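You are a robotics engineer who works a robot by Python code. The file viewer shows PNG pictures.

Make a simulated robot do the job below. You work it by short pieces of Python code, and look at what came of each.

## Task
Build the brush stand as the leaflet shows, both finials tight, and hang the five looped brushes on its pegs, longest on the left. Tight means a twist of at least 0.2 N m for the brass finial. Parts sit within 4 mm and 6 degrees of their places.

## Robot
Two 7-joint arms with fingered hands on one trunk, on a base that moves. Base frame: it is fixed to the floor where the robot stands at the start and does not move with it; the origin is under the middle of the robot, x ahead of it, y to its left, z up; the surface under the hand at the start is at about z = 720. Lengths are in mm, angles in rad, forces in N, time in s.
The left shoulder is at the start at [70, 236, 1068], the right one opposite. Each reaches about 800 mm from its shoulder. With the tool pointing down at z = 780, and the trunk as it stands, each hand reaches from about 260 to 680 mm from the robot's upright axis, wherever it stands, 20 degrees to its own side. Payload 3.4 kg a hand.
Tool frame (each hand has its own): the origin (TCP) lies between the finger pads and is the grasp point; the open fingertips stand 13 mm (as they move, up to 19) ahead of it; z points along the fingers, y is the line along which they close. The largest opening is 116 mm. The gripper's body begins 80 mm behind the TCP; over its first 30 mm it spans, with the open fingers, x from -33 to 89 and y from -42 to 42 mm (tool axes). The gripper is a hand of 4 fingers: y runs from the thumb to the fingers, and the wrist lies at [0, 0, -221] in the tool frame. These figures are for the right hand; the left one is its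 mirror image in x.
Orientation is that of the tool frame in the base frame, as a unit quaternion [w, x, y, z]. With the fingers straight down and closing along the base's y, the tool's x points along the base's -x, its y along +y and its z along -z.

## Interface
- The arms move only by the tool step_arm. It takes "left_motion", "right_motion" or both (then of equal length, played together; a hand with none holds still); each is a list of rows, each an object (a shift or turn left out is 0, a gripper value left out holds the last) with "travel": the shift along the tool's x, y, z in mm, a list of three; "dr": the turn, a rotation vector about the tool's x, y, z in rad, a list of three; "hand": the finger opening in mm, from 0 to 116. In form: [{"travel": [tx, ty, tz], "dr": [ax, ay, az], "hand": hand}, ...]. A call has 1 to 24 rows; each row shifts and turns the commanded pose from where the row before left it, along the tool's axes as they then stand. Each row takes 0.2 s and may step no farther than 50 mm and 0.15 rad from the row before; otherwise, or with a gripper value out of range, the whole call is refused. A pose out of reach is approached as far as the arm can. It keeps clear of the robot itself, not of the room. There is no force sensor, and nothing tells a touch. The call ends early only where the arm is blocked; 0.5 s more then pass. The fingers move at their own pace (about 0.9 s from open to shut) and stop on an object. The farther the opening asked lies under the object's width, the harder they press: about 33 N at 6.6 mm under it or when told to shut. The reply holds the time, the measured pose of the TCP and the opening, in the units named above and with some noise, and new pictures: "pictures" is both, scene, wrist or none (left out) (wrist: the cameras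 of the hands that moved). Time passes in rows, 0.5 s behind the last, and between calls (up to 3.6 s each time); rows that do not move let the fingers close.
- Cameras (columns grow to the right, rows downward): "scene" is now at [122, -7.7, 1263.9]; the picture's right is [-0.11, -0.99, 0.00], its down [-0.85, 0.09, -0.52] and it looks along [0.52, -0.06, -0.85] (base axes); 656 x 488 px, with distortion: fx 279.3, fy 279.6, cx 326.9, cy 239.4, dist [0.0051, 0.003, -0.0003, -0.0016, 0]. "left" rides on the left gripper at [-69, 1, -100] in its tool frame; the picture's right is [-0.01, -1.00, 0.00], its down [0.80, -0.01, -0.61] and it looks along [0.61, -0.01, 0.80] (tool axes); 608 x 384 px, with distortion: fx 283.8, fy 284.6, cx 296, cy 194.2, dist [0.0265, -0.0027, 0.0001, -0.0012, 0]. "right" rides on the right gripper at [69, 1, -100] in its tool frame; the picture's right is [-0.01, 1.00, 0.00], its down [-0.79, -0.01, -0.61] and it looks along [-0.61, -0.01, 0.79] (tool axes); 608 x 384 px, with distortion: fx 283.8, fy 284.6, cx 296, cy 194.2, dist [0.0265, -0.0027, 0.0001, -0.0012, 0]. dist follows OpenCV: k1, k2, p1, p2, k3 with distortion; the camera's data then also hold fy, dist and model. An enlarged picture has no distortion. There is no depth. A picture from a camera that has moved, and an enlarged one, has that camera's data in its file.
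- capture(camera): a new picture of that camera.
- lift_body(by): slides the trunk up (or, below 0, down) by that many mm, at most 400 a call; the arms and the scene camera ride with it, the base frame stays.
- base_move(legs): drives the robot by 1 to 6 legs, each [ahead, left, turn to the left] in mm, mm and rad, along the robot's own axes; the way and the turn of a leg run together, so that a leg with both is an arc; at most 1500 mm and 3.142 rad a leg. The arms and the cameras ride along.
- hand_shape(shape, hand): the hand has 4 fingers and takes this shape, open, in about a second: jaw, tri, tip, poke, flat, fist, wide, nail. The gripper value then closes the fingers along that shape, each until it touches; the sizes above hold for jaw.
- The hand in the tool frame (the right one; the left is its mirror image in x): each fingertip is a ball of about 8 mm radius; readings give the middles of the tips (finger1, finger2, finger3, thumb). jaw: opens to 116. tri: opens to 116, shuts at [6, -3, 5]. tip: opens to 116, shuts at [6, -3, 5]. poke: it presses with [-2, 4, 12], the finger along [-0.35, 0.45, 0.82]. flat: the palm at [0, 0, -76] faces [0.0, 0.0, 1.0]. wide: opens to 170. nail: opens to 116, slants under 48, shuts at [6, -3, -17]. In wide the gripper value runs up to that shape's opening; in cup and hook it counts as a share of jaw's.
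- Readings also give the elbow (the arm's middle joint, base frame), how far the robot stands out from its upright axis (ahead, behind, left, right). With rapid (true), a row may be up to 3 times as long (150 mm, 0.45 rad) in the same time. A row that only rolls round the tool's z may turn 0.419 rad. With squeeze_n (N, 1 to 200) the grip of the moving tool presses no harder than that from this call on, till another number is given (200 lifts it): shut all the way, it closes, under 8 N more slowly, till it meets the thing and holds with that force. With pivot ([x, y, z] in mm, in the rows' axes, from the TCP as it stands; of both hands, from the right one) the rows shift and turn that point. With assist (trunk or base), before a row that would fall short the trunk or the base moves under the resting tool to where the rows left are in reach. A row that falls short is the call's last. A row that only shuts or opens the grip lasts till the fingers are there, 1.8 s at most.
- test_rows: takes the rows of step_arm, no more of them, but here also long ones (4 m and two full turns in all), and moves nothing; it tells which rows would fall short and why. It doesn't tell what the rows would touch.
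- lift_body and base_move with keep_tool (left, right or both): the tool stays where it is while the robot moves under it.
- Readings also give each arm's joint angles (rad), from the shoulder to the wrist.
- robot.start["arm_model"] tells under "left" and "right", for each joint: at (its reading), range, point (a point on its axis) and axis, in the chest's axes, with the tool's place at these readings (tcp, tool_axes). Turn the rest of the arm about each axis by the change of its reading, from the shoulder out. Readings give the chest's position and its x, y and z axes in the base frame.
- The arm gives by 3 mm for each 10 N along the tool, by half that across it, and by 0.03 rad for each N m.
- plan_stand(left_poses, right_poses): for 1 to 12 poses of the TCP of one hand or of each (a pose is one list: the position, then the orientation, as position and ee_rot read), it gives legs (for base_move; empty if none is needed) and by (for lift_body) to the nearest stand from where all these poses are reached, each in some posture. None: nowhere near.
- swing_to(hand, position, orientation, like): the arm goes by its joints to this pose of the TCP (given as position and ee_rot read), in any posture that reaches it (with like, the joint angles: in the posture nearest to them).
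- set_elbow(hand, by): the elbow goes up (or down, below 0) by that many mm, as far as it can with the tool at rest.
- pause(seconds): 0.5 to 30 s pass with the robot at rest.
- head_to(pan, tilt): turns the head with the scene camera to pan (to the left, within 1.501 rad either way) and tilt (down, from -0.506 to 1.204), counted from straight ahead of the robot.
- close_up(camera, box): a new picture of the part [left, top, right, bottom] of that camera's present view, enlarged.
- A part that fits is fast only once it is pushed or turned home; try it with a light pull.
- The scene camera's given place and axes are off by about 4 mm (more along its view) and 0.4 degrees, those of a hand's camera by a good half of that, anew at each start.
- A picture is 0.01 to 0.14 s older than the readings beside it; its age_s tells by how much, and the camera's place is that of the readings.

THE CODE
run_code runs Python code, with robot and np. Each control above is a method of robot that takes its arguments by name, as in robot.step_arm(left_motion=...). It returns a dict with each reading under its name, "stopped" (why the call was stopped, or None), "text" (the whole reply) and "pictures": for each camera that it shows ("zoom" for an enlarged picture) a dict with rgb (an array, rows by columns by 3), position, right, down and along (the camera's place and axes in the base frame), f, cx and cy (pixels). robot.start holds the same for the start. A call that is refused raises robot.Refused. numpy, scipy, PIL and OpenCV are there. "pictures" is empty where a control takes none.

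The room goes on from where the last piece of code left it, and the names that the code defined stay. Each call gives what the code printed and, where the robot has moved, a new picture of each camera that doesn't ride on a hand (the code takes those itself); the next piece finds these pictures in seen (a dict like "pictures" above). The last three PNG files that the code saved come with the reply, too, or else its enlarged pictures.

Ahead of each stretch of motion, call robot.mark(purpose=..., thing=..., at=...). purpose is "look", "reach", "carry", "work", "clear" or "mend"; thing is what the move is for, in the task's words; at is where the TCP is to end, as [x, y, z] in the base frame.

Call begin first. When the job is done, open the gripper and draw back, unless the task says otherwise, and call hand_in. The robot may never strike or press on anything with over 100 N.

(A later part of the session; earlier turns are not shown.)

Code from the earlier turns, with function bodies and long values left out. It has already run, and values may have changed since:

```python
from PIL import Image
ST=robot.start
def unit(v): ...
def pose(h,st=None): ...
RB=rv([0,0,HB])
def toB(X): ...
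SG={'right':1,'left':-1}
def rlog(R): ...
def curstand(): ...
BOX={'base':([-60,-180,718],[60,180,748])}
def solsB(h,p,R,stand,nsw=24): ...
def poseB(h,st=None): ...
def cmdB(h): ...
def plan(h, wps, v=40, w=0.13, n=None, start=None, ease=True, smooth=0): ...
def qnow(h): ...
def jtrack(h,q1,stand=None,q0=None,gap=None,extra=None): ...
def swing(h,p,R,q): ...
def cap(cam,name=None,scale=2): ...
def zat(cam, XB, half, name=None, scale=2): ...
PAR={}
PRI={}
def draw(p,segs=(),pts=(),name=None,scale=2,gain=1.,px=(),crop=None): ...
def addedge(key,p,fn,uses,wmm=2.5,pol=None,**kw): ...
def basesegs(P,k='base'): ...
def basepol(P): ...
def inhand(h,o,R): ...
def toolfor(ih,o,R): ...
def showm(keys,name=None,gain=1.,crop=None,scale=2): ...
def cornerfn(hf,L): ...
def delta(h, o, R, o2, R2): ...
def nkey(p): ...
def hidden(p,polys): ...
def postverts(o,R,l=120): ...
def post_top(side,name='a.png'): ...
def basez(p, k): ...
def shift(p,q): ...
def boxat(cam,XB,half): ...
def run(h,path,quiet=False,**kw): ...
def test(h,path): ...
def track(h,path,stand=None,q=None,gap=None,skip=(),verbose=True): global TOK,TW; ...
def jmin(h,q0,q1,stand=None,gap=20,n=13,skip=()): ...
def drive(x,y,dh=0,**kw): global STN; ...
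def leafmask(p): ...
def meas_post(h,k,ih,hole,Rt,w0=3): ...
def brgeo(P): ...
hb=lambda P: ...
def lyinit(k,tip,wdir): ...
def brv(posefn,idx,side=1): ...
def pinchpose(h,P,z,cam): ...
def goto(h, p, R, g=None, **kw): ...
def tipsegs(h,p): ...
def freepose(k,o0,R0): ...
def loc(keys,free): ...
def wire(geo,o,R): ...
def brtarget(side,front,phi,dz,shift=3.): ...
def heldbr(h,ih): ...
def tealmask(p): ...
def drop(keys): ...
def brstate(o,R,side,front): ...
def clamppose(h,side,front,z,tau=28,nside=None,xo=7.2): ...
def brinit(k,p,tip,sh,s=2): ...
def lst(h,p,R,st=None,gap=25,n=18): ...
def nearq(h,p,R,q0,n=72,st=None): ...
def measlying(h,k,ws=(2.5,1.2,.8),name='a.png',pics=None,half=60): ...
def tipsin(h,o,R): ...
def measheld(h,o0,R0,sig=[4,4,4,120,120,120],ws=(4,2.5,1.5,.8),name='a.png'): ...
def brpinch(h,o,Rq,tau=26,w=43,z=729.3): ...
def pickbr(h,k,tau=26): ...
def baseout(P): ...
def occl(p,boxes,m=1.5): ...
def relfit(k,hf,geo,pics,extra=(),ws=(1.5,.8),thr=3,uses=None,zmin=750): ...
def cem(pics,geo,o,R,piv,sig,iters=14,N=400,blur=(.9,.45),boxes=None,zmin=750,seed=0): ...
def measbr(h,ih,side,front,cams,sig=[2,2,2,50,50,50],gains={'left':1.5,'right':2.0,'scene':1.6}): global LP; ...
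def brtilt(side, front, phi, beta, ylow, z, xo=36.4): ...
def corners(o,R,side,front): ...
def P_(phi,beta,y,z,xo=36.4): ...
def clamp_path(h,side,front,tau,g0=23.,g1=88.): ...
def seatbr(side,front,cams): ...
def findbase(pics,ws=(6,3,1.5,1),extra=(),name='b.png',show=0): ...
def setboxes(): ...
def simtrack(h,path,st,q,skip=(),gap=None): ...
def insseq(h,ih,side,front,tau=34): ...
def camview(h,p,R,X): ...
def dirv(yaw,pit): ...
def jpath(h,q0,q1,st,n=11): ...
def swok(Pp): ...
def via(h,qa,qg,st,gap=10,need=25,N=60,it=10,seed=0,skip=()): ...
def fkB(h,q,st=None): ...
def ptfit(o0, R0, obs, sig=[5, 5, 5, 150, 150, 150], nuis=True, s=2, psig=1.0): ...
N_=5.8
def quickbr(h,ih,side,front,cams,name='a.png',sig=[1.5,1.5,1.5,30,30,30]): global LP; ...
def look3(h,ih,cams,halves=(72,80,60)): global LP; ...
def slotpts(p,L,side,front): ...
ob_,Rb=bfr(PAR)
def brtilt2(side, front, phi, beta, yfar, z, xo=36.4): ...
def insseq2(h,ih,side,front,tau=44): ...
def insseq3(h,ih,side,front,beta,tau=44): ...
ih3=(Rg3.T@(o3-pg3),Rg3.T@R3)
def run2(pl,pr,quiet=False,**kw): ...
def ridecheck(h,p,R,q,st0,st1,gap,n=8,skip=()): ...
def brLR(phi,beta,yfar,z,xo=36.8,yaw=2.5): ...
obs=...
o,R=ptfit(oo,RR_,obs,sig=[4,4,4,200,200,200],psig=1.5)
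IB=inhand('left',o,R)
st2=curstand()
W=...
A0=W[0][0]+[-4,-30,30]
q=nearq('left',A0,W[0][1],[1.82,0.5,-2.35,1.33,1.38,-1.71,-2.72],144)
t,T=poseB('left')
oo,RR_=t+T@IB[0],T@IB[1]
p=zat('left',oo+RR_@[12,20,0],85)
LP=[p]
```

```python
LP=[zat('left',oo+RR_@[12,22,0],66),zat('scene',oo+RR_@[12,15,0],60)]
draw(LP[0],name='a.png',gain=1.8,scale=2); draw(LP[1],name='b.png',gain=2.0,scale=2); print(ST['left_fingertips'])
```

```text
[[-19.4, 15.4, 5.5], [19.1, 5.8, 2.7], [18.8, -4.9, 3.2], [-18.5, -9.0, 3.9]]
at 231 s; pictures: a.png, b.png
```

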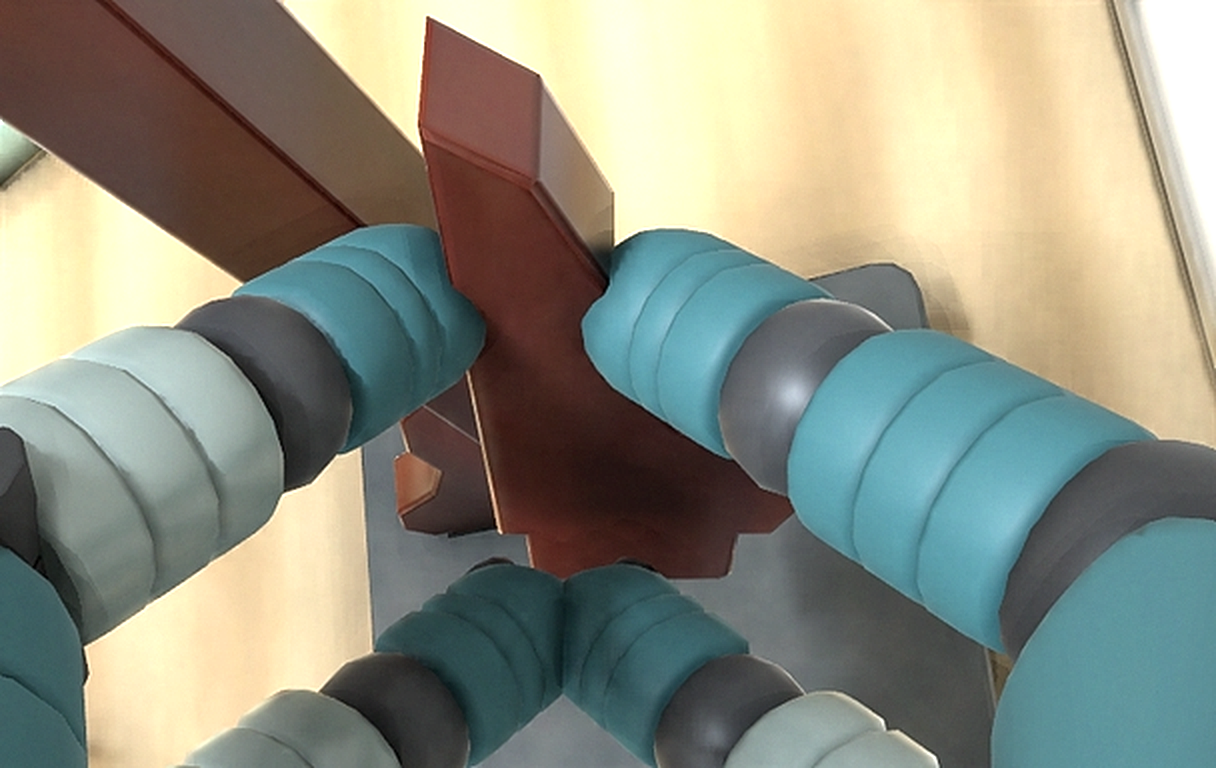

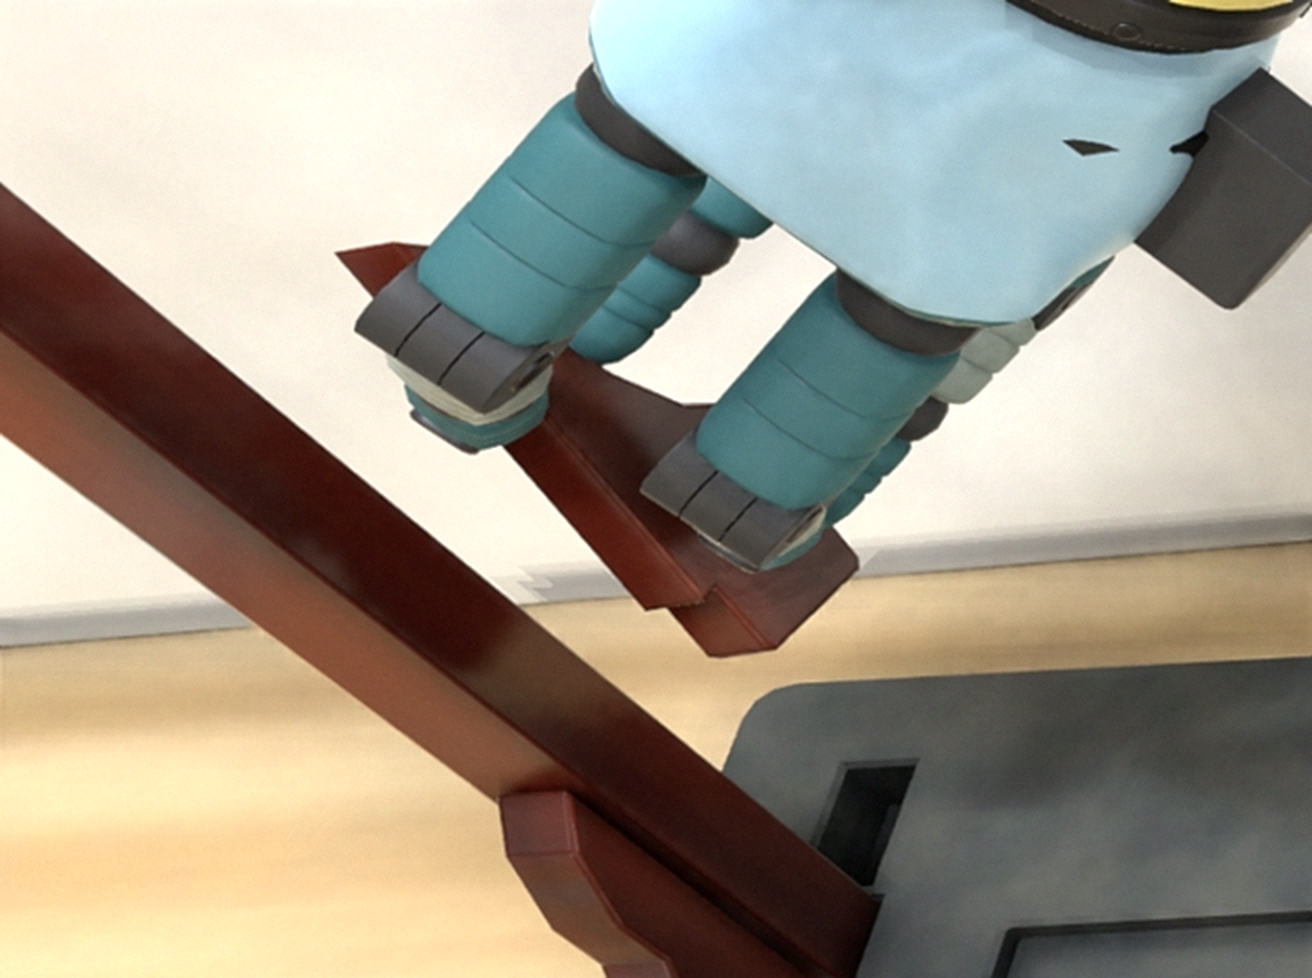

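```python
def toolpic(p):
    h=p['cam']; s=robot.start['pictures'][h] if 'pictures' in robot.start and h in robot.start['pictures'] else None
    Rc=np.stack([p['right'],p['down'],p['along']],1) if 'zoomR' not in p else None
    return Rc
def freshpose(h):
    # tool pose from a plain picture's camera place (it is read anew with each picture)
    p=cap(h); s=SG[h]; A=unit([-.61*s,-.01,.795]); 
    Rc=RB.T@np.stack([p['right'],p['down'],p['along']],1); T=Rc@CAMT[h][1].T; return toB(np.array(p['position']))-T@CAMT[h][0],T
CAMT={}
for h in ('left','right'):
    s=robot.start['pictures'][h]; t0,T0=pose(h,robot.start); CAMT[h]=(T0.T@(np.array(s['position'])-t0),T0.T@np.stack([s['right'],s['down'],s['along']],1)); print(CAMT[h][0],CAMT[h][1].round(3).tolist())
t1,T1=freshpose('left'); t,T=poseB('left'); print(t1-t,1000*rlog(T1@T.T)); t1,T1=freshpose('left'); print(t1-t,1000*rlog(T1@T.T))
```

```text
[-68.8   0.5 -99.6] [[-0.011, 0.796, 0.605], [-1.0, -0.01, -0.005], [0.002, -0.605, 0.796]]
[  68.7   -1.3 -100.4] [[-0.008, -0.793, -0.609], [1.0, -0.006, -0.005], [0.0, -0.609, 0.793]]
[-1.1 -0.  -0.2] [-2.6  0.9 -0.3]
[-1.1 -0.  -0.2] [-2.6  0.9 -0.3]
at 231 s; pictures: none, as the robot has not moved
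```

```python
def tiebase(pics,oo,RR_,ws=(3,1.5,1),free=()):
    V=np.array([x for s in wire(brgeo(PAR),oo,RR_) for x in s])
    for w in ws:
        keys=[]
        for i,p in enumerate(pics):
            lm=leafmask(p) if p['cam']=='scene' else (lambda c,X:False); tm=tealmask(p); om=occl(p,[BOX[n] for n in BOX if n!='base'],2.5); hm=hidden(p,[V]); bm=lambda c,X:hm(c,X) or lm(c,X) or tm(c,X) or om(c,X)
            addedge('r_c%d'%i,p,baseout,['base'],w,thr=2.5,mask=bm); keys+=['r_c%d'%i]
            if w<2: addedge('r_b%d'%i,p,basesegs,['base'],w,pol=basepol,thr=1.5,mask=bm); keys+=['r_b%d'%i]
        loc(keys,[nkey(p) for p in pics]+list(free))
    return keys
lw=zat('left',ob_+[10,110,0],150); PRI['base']=(PAR['base'].copy(),np.array([1.5,1.5,.2,6.]))
keys=tiebase([lw,LP[1]],oo,RR_,free=['base']); print(PAR['base'],PAR[nkey(lw)],PAR[nkey(LP[1])],nkey(lw),nkey(LP[0])); showm(['r_c0','r_b0'],'b.png',1.7,scale=1.5); drop(keys); setboxes()
obs=[(LP[0],[((0,0,N_),(499,533)),((3.2,0,N_),(528,534)),((29.2,-13.4,N_),(729,578)),((29.2,0,N_),(737,534)),((33.2,0,N_),(771,532)),((0,67.8,N_),(419,126)),((0,67.8,-N_),(427,16)),((8.3,61.4,N_),(535,182)),((8.3,61.4,-N_),(539,74)),((14.2,48.3,-N_),(613,193))]),
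(LP[1],[((0,67.8,-N_),(335,253)),((0,67.8,N_),(394,243)),((0,0,-N_),(646,610)),((0,0,N_),(704,601)),((3.3,-13.4,-N_),(712,659)),((3.3,-13.4,N_),(774,651)),((29.2,-13.4,N_),(862,565)),((3.2,0,N_),(714,587))])]
o,R=ptfit(oo,RR_,obs,sig=[5,5,5,200,200,200],psig=1.5); brstate(o,R,1,False); corners(o,R,1,False); tipsin('left',o,R)
Image.fromarray(np.hstack([draw(p,wire(brgeo(PAR),o,R)+[tuple(s) for s in basesegs(PAR)],gain=1.9,scale=1.5,crop=[210,0,760,576] if p['cam']!='scene' else [210,140,760,716]) for p in LP])).save('a.png')
```

```text
[ -0.6   0.2 749.5 -38.5] [-0.   0.3  0.3 -0.3  0.4  0.9] [-0.1 -0.1 -0.1  0.8 -0.9 -0.5] n_left_231.3 n_left_231.3
 px res [np.float64(1.4), np.float64(1.1)] k [-1.1 -1.9  1.8 11.9  2.7 -2.5] [0.2 0.2 0.2 3.7 4.4 9.6]
 outer corner [ 32.4 -36.8  69.2] inner corner [  8.  -34.3  77.6] tip [ 32.3 -19.8 154.1] lean 19.9 sideways 10.0 yaw -5.6
  corner on hand side / far side (out, toward hand, up): [[32.1, 42.7, 70.2], [32.6, 31.0, 67.8]]
  tips in part [[-5.1, 45.1, 3.5], [3.3, 12.6, 24.9], [14.0, 12.2, 24.3], [19.3, 44.1, 5.4]]
at 231 s; pictures: b.png, a.png
```

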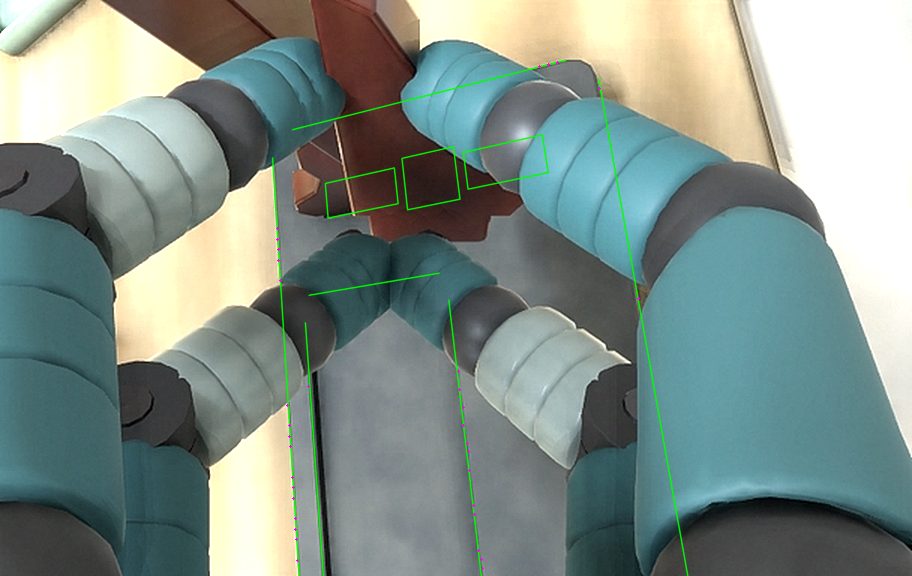

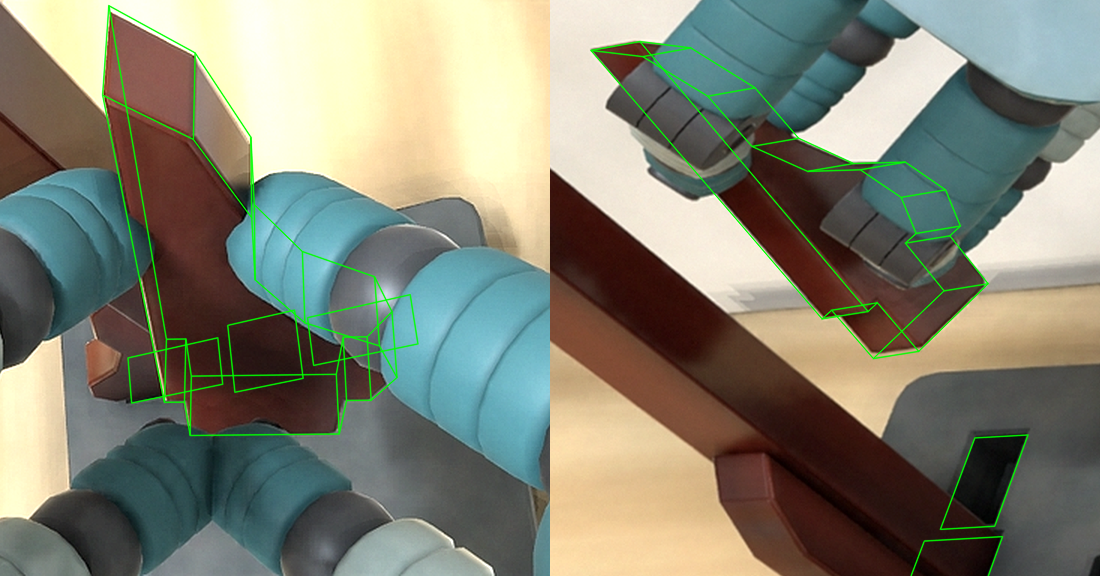

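```python
IB=inhand('left',o,R); heldbr('left',IB); YW=1.2
Wp=[delta('left',o,R,*brLR(19.5,12,-8,42,xo=38.5,yaw=YW)),delta('left',o,R,*brLR(19.5,12,3,20,xo=37.8,yaw=YW)),delta('left',o,R,*brLR(19.5,12,4,7,yaw=YW))]
print([(p+R_@[0,0,-221]).round().tolist() for p,R_ in Wp])
pth=plan('left',Wp,v=16,w=.05,smooth=1); track('left',pth,skip=('table','base','brLF','brLFt')); assert TOK and test('left',pth)
run('left',pth)
def look2(h,ih,cams,halves=(66,50)):
    global LP
    t,T=poseB(h); oo=t+T@ih[0]; RR_=T@ih[1]; LP=[zat(c_,oo+RR_@[12,22 if c_==h else 5,0],hf) for c_,hf in zip(cams,halves)]
    wide=[zat(h,oo+[0,0,-20],150)]+LP[1:]; drop(tiebase(wide,oo,RR_,ws=(2.5,1.5,1)))
    for p,n in zip(LP,'abc'): draw(p,name=n+'.png',gain=2.0,scale=2)
    Image.fromarray(np.hstack([draw(p,wire(brgeo(PAR),oo,RR_)+[tuple(s) for s in basesegs(PAR)],gain=1.9,scale=1.5,crop=[210,0,760,576] if p['cam']!='scene' else [210,80,760,656]) for p in LP])).save('c.png')
    return oo,RR_
oo,RR_=look2('left',IB,['left','scene']); corners(oo,RR_,1,False)
```

```text
[[69.0, -42.0, 981.0], [69.0, -31.0, 959.0], [68.0, -30.0, 946.0]]
  track 6 rows; ik fails [] end q [1.66, 0.51, -2.35, 1.16, 1.34, -1.59, -2.76] {'wall': (1, 'fore', 3), 'leaf': (51, 'fore', 5), 'postL': (2, 'held', 4), 'postR': (55, 'fore', 0)}
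every row is in reach
left t 233.2 at [ 38.2 137.8 807.5] err [ 1.2 -1.6  0.3] rot err mrad [ 4.3  0.2 -1.7] gap 4.3 q [1.62, 0.54, -2.27, 1.17, 1.26, -1.63, -2.76] elb [-174.   66. 1106.] chest z 1111.3
  corner on hand side / far side (out, toward hand, up): [[37.1, 9.3, 8.7], [37.3, -2.5, 6.2]]
at 233 s; pictures: scene, a.png, b.png, c.png
```

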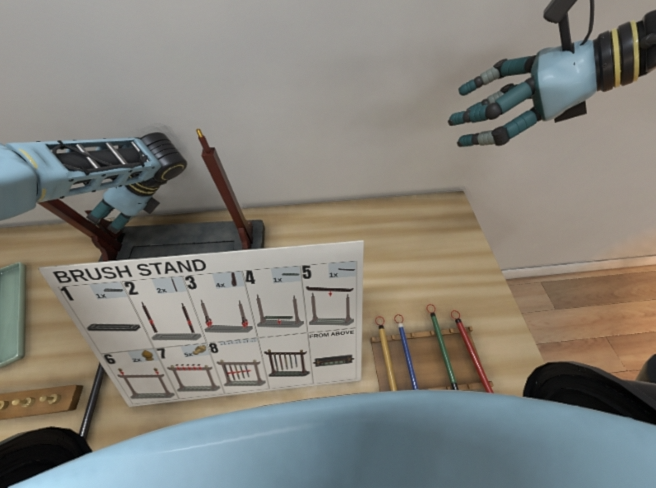

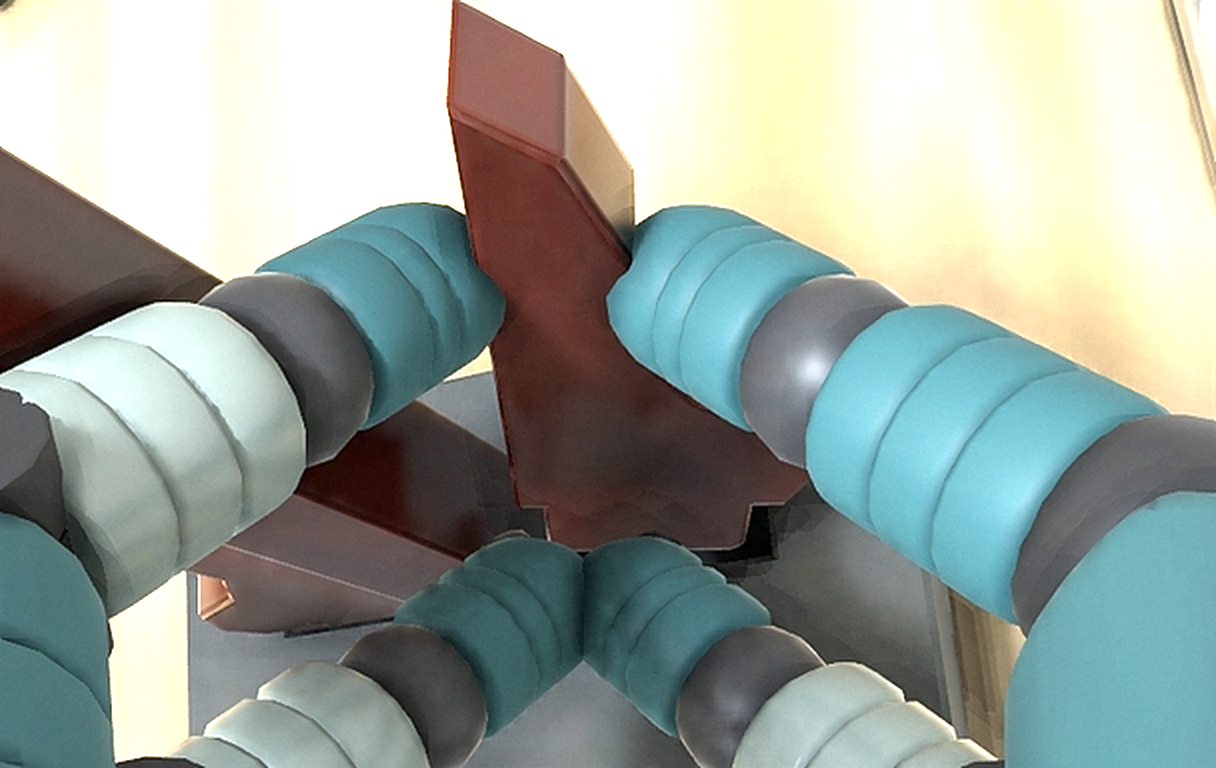

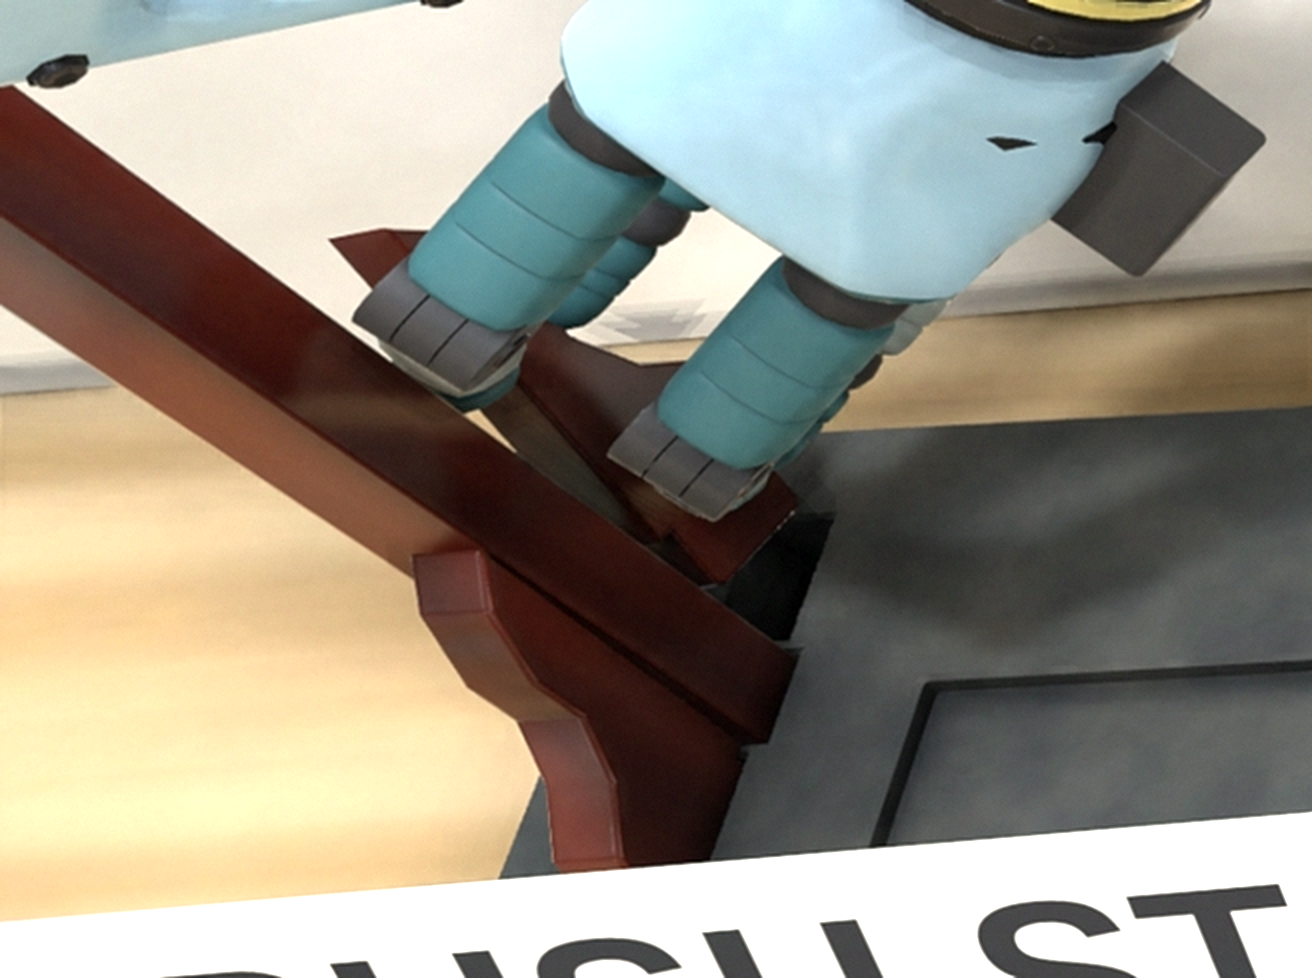

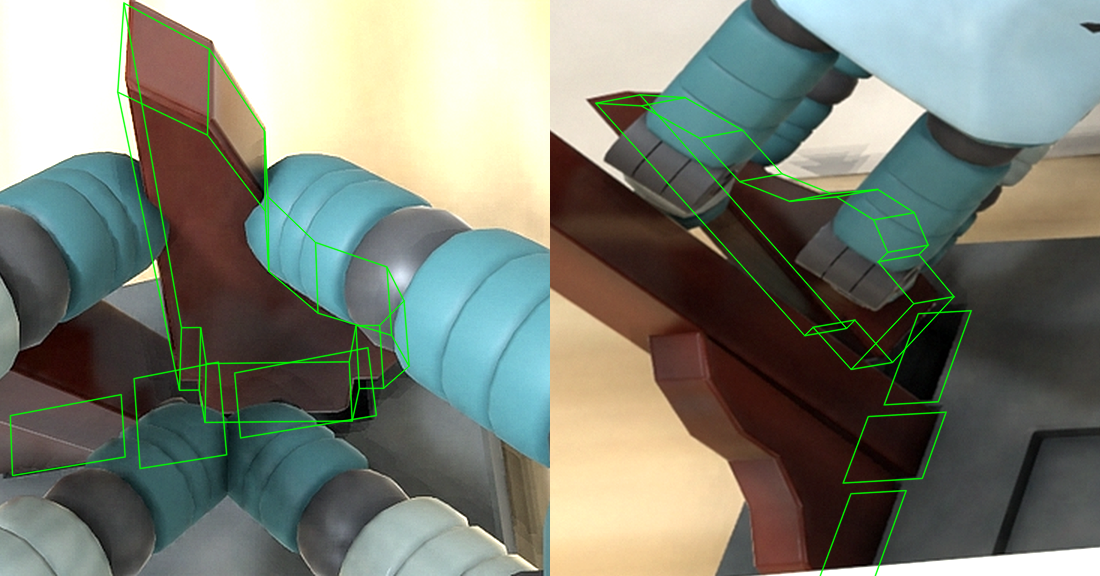

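```python
slotpts(LP[0],[((39.5,6.6),(774,557))],1,False); slotpts(LP[1],[((39.5,6.6),(830,520)),((12.6,6.6),(788,640))],1,False)
obs=[(LP[0],[((0,0,N_),(518,507)),((3.2,0,N_),(547,508)),((29.2,-13.4,N_),(745,549)),((29.2,0,N_),(750,505)),((33.2,0,N_),(785,504)),((0,67.8,N_),(447,108)),((8.3,61.4,N_),(561,161)),((8.3,61.4,-N_),(564,55)),((14.2,48.3,-N_),(634,170))]),
(LP[1],[((0,67.8,-N_),(329,239)),((0,67.8,N_),(385,229)),((3.3,-13.4,N_),(723,584)),((29.2,-13.4,N_),(801,502)),((3.2,0,N_),(672,531))])]
o,R=ptfit(oo,RR_,obs,sig=[3,3,3,100,100,100],psig=1.5); brstate(o,R,1,False); corners(o,R,1,False); tipsin('left',o,R)
Image.fromarray(np.hstack([draw(p,wire(brgeo(PAR),o,R)+[tuple(s) for s in basesegs(PAR)],gain=1.9,scale=1.5,crop=[210,0,760,576] if p['cam']!='scene' else [210,80,760,656]) for p in LP])).save('a.png')
```

```text
slot px res [[5.0, -5.0]]
  -> [[-0.0, -1.0]] [-0.1 -0.5  0.   0.8 -0.1 -0.1]
 slot px res [[8.0, -2.0], [6.0, -1.0]]
  -> [[1.0, -1.0], [-1.0, 1.0]] [-0.1 -0.1 -0.1  0.5 -0.8  0.4]
 px res [np.float64(1.1), np.float64(0.9)] k [ 0.7  1.6  0.1  7.6 13.2 10.9] [ 0.2  0.3  0.3  4.   4.4 10.4]
 outer corner [37.6 -1.3  7.3] inner corner [13.3  0.6 16.2] tip [38.6 15.7 92.2] lean 20.8 sideways 10.5 yaw -4.3
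  corner on hand side / far side (out, toward hand, up): [[37.5, 7.2, 8.3], [37.6, -4.5, 6.0]]
  tips in part [[-6.1, 44.5, 5.0], [2.1, 12.4, 26.4], [13.7, 11.2, 25.7], [19.3, 44.0, 6.0]]
at 233 s; pictures: a.png
```

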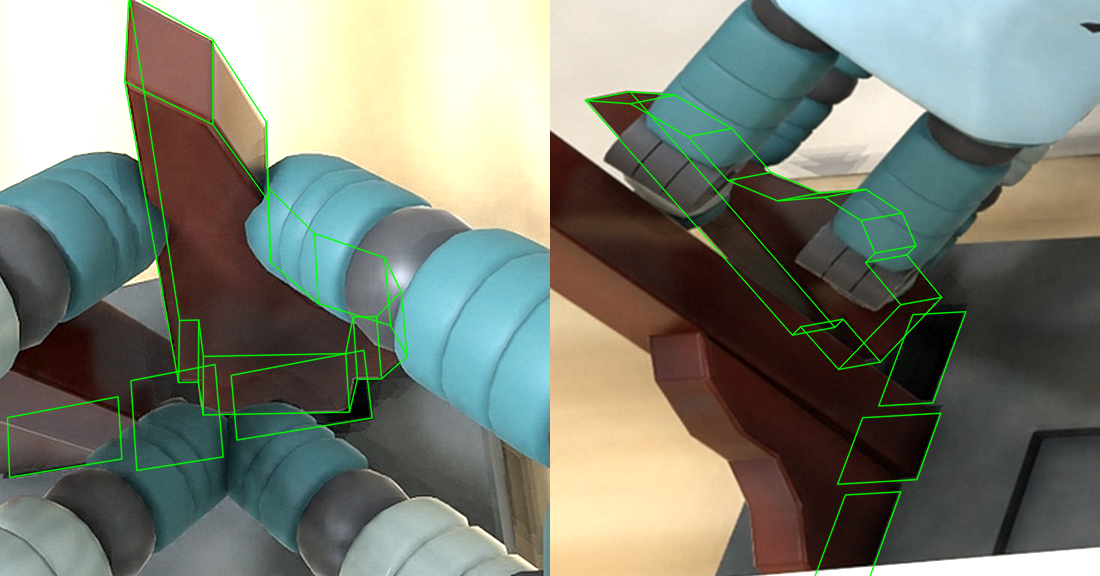

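```python
IB=inhand('left',o,R); heldbr('left',IB)
W=[delta('left',o,R,*brLR(20.5,b_,y_,z_,xo=37.0,yaw=.6)) for b_,y_,z_ in [(11.3,4.5,4),(11.3,4.5,1.5),(11.3,4.6,-.8),(11.3,5.0,-2.2),(11.3,6.2,-2.8),(11.3,7.2,-3.3),(10.5,7.2,-4.4),(9.5,7,-5.6)]]
run('left',[[w[0],w[1],0] for w in W]); print(ST['left_fingertips'])
oo,RR_=look2('left',IB,['left','scene']); corners(oo,RR_,1,False)
```

```text
left t 235.3 at [ 37.2 141.7 797. ] err [0.8 1.5 1.9] rot err mrad [0.5 2.4 5.9] gap 4.6 q [1.59, 0.52, -2.28, 1.14, 1.25, -1.63, -2.75] elb [-171.   66. 1099.] chest z 1111.7
[[-19.4, 15.4, 5.5], [19.4, 4.8, 3.1], [19.1, -5.6, 2.7], [-18.2, -8.6, 4.3]]
  corner on hand side / far side (out, toward hand, up): [[36.2, 2.0, -2.1], [36.2, -9.8, -4.1]]
at 235 s; pictures: scene, a.png, b.png, c.png
```

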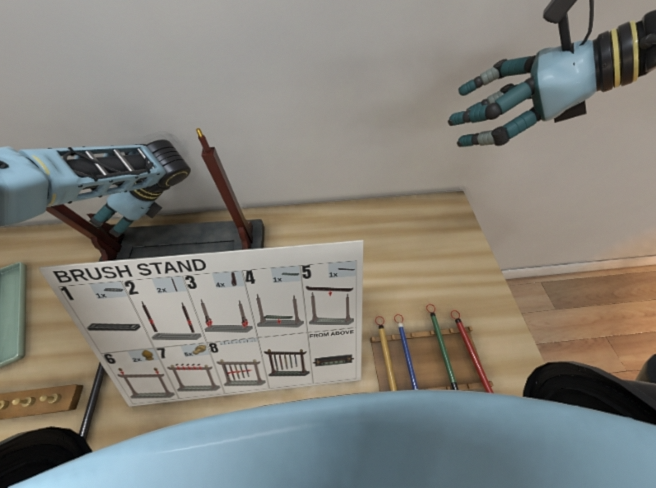

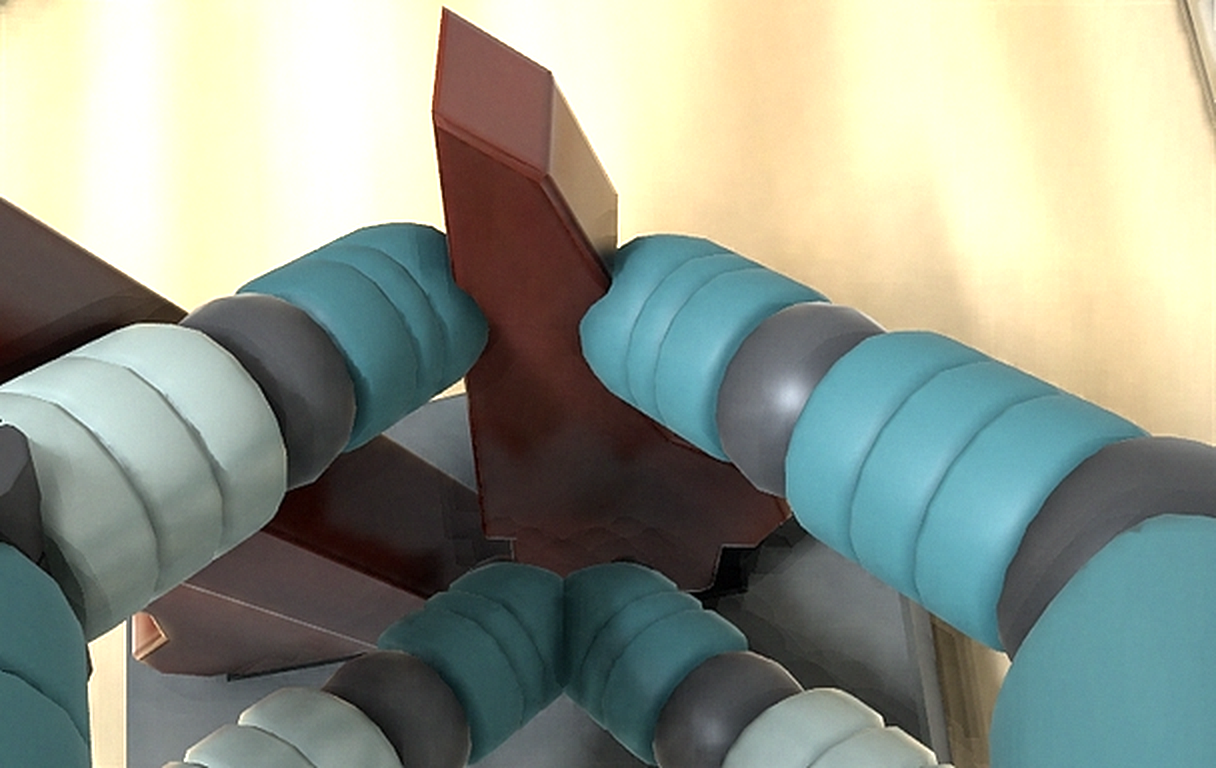

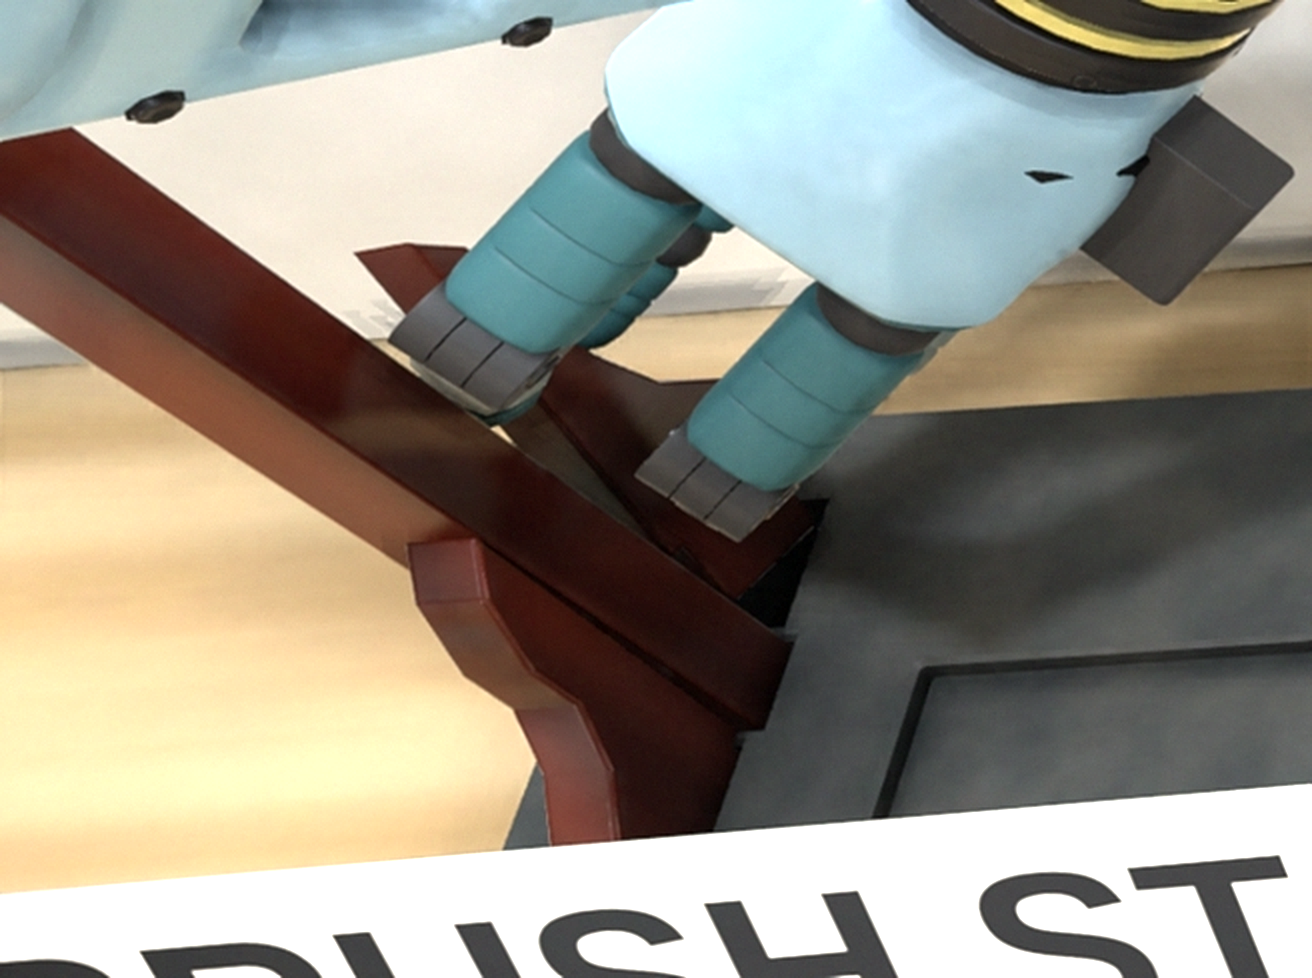

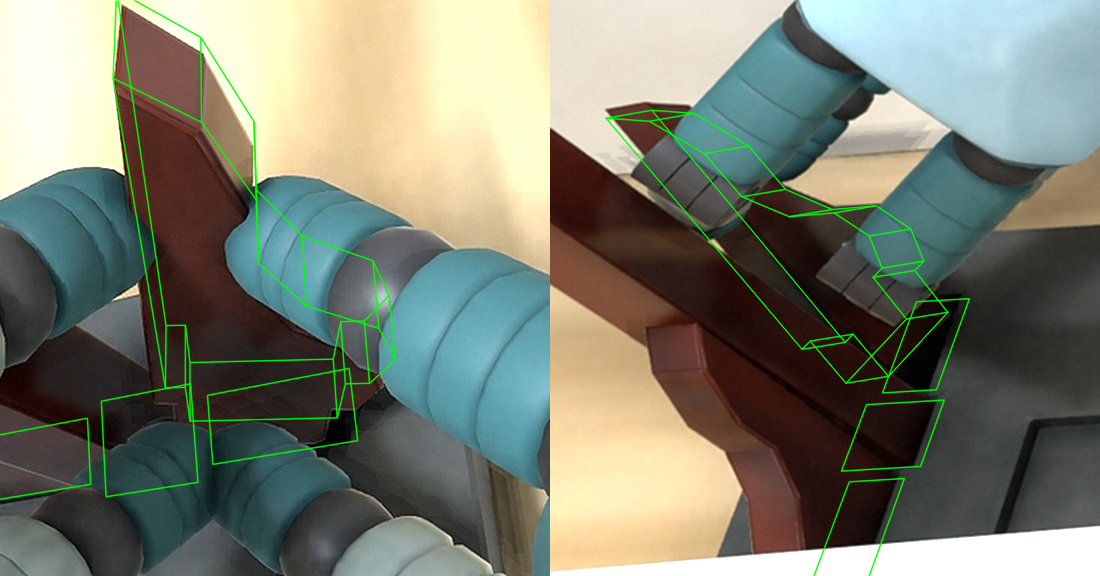

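```python
slotpts(LP[0],[((39.5,6.6),(743,592))],1,False); slotpts(LP[1],[((39.5,6.6),(825,500)),((12.6,6.6),(783,626))],1,False)
obs=[(LP[0],[((0,0,N_),(484,538)),((3.2,0,N_),(512,539)),((29.2,-13.4,N_),(713,591)),((29.2,0,N_),(721,545)),((33.2,0,N_),(756,545)),((0,67.8,N_),(432,113)),((0,67.8,-N_),(443,7)),((8.3,61.4,N_),(546,177)),((8.3,61.4,-N_),(551,71)),((14.2,48.3,-N_),(617,195))]),
(LP[1],[((0,67.8,-N_),(355,253)),((0,67.8,N_),(409,243)),((3.3,-13.4,N_),(739,602)),((29.2,-13.4,N_),(820,520)),((21.4,24.6,N_),(663,383))])]
o,R=ptfit(oo,RR_,obs,sig=[4,4,4,150,150,150],psig=1.5); brstate(o,R,1,False); corners(o,R,1,False); tipsin('left',o,R)
Image.fromarray(np.hstack([draw(p,wire(brgeo(PAR),o,R)+[tuple(s) for s in basesegs(PAR)],gain=1.9,scale=1.5,crop=[210,0,760,576] if p['cam']!='scene' else [210,80,760,656]) for p in LP])).save('a.png')
z=zat('scene',ob_+Rb@[30,148,0],25); draw(z,name='b.png',gain=3.2,scale=1.5); z=zat('left',ob_+Rb@[33,146,0],22); draw(z,name='c.png',gain=3.2,scale=1.5);
```

```text
slot px res [[11.0, -6.0]]
  -> [[20.0, -0.0]] [ 0.2 -0.1 -0.   0.2  0.3 -0. ]
 slot px res [[11.0, 2.0], [9.0, -3.0]]
  -> [[1.0, 1.0], [-1.0, -4.0]] [ 0.  -0.3  0.   1.6  0.3  1.3]
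 px res [np.float64(1.5), np.float64(3.4)] k [ -2.2  -2.5   3.1 -23.1  29.3 -33.2] [ 0.2  0.3  0.3  4.8  4.3 11. ]
 outer corner [33.4  0.1 -0.3] inner corner [9.5 2.7 9.3] tip [37.7 16.7 84.5] lean 22.9 sideways 9.6 yaw -5.8
  corner on hand side / far side (out, toward hand, up): [[33.1, 5.8, 0.7], [33.5, -6.0, -1.7]]
  tips in part [[-4.6, 42.6, 2.6], [6.6, 9.8, 23.1], [17.0, 10.3, 23.1], [19.4, 42.2, 3.7]]
at 239 s; pictures: a.png, b.png, c.png
```

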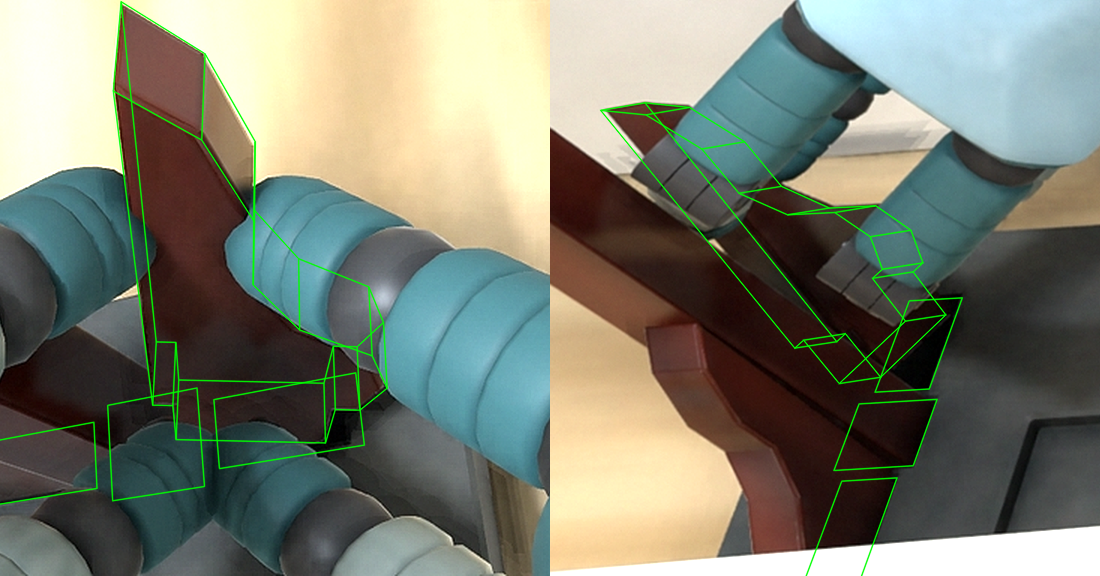

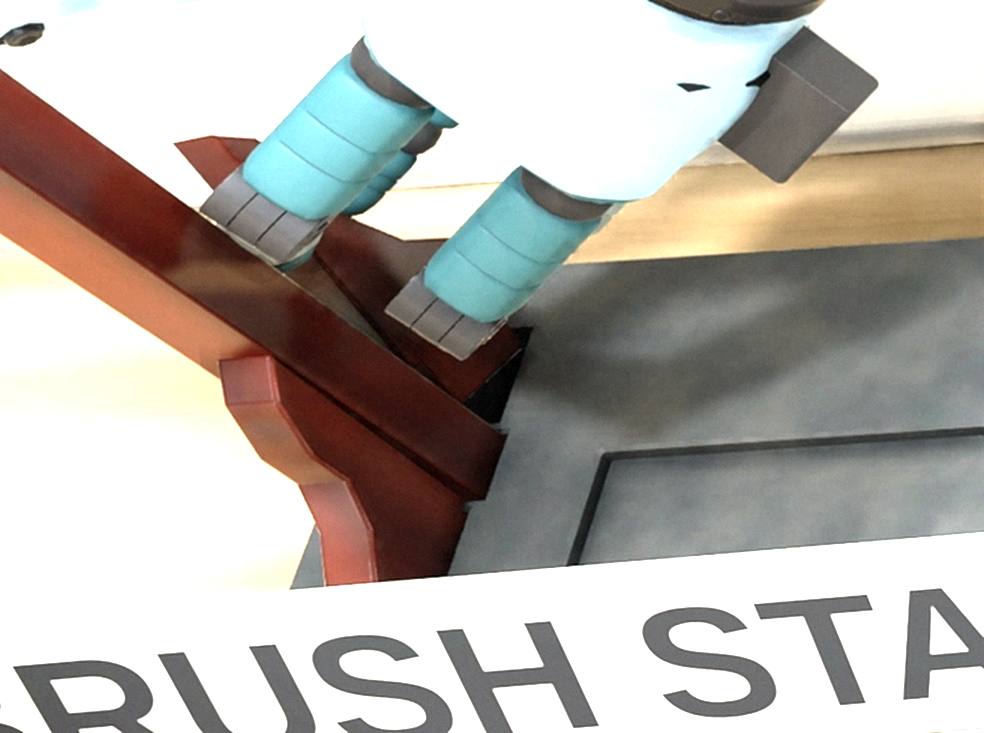

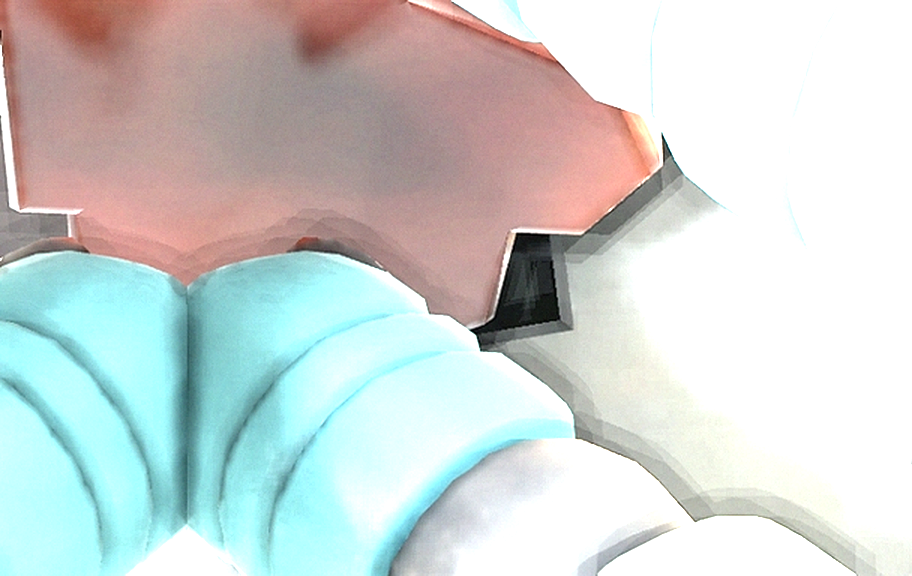

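```python
c,C=cmdB('left'); ex,ey=Rb[:,0],Rb[:,1]
run('left',[[c+ex*a+ey*b+[0,0,d],C,0] for a,b,d in [(.6,.3,-.5),(1.2,.2,-1.5),(1.6,-.3,-2.6),(1.8,-.8,-3.6)]]); print(ST['left_fingertips'])
IB=inhand('left',o,R) if False else IB
oo,RR_=look2('left',IB,['left','scene']); corners(oo,RR_,1,False)
z=zat('left',ob_+Rb@[33,146,0],22); draw(z,name='c.png',gain=2.2,scale=1.5);
```

```text
left t 244.0 at [ 39.  141.2 795.3] err [0.8 1.9 3.8] rot err mrad [ 1.9 -3.1  3.1] gap 5.0 q [1.57, 0.5, -2.28, 1.11, 1.25, -1.62, -2.75] elb [-172.   58. 1094.] chest z 1112.7
[[-19.4, 15.4, 5.5], [19.4, 4.8, 3.1], [19.1, -5.6, 2.7], [-18.2, -7.9, 3.7]]
  corner on hand side / far side (out, toward hand, up): [[38.2, 2.3, -3.7], [38.3, -9.6, -5.7]]
at 245 s; pictures: scene, a.png, b.png, c.png
```

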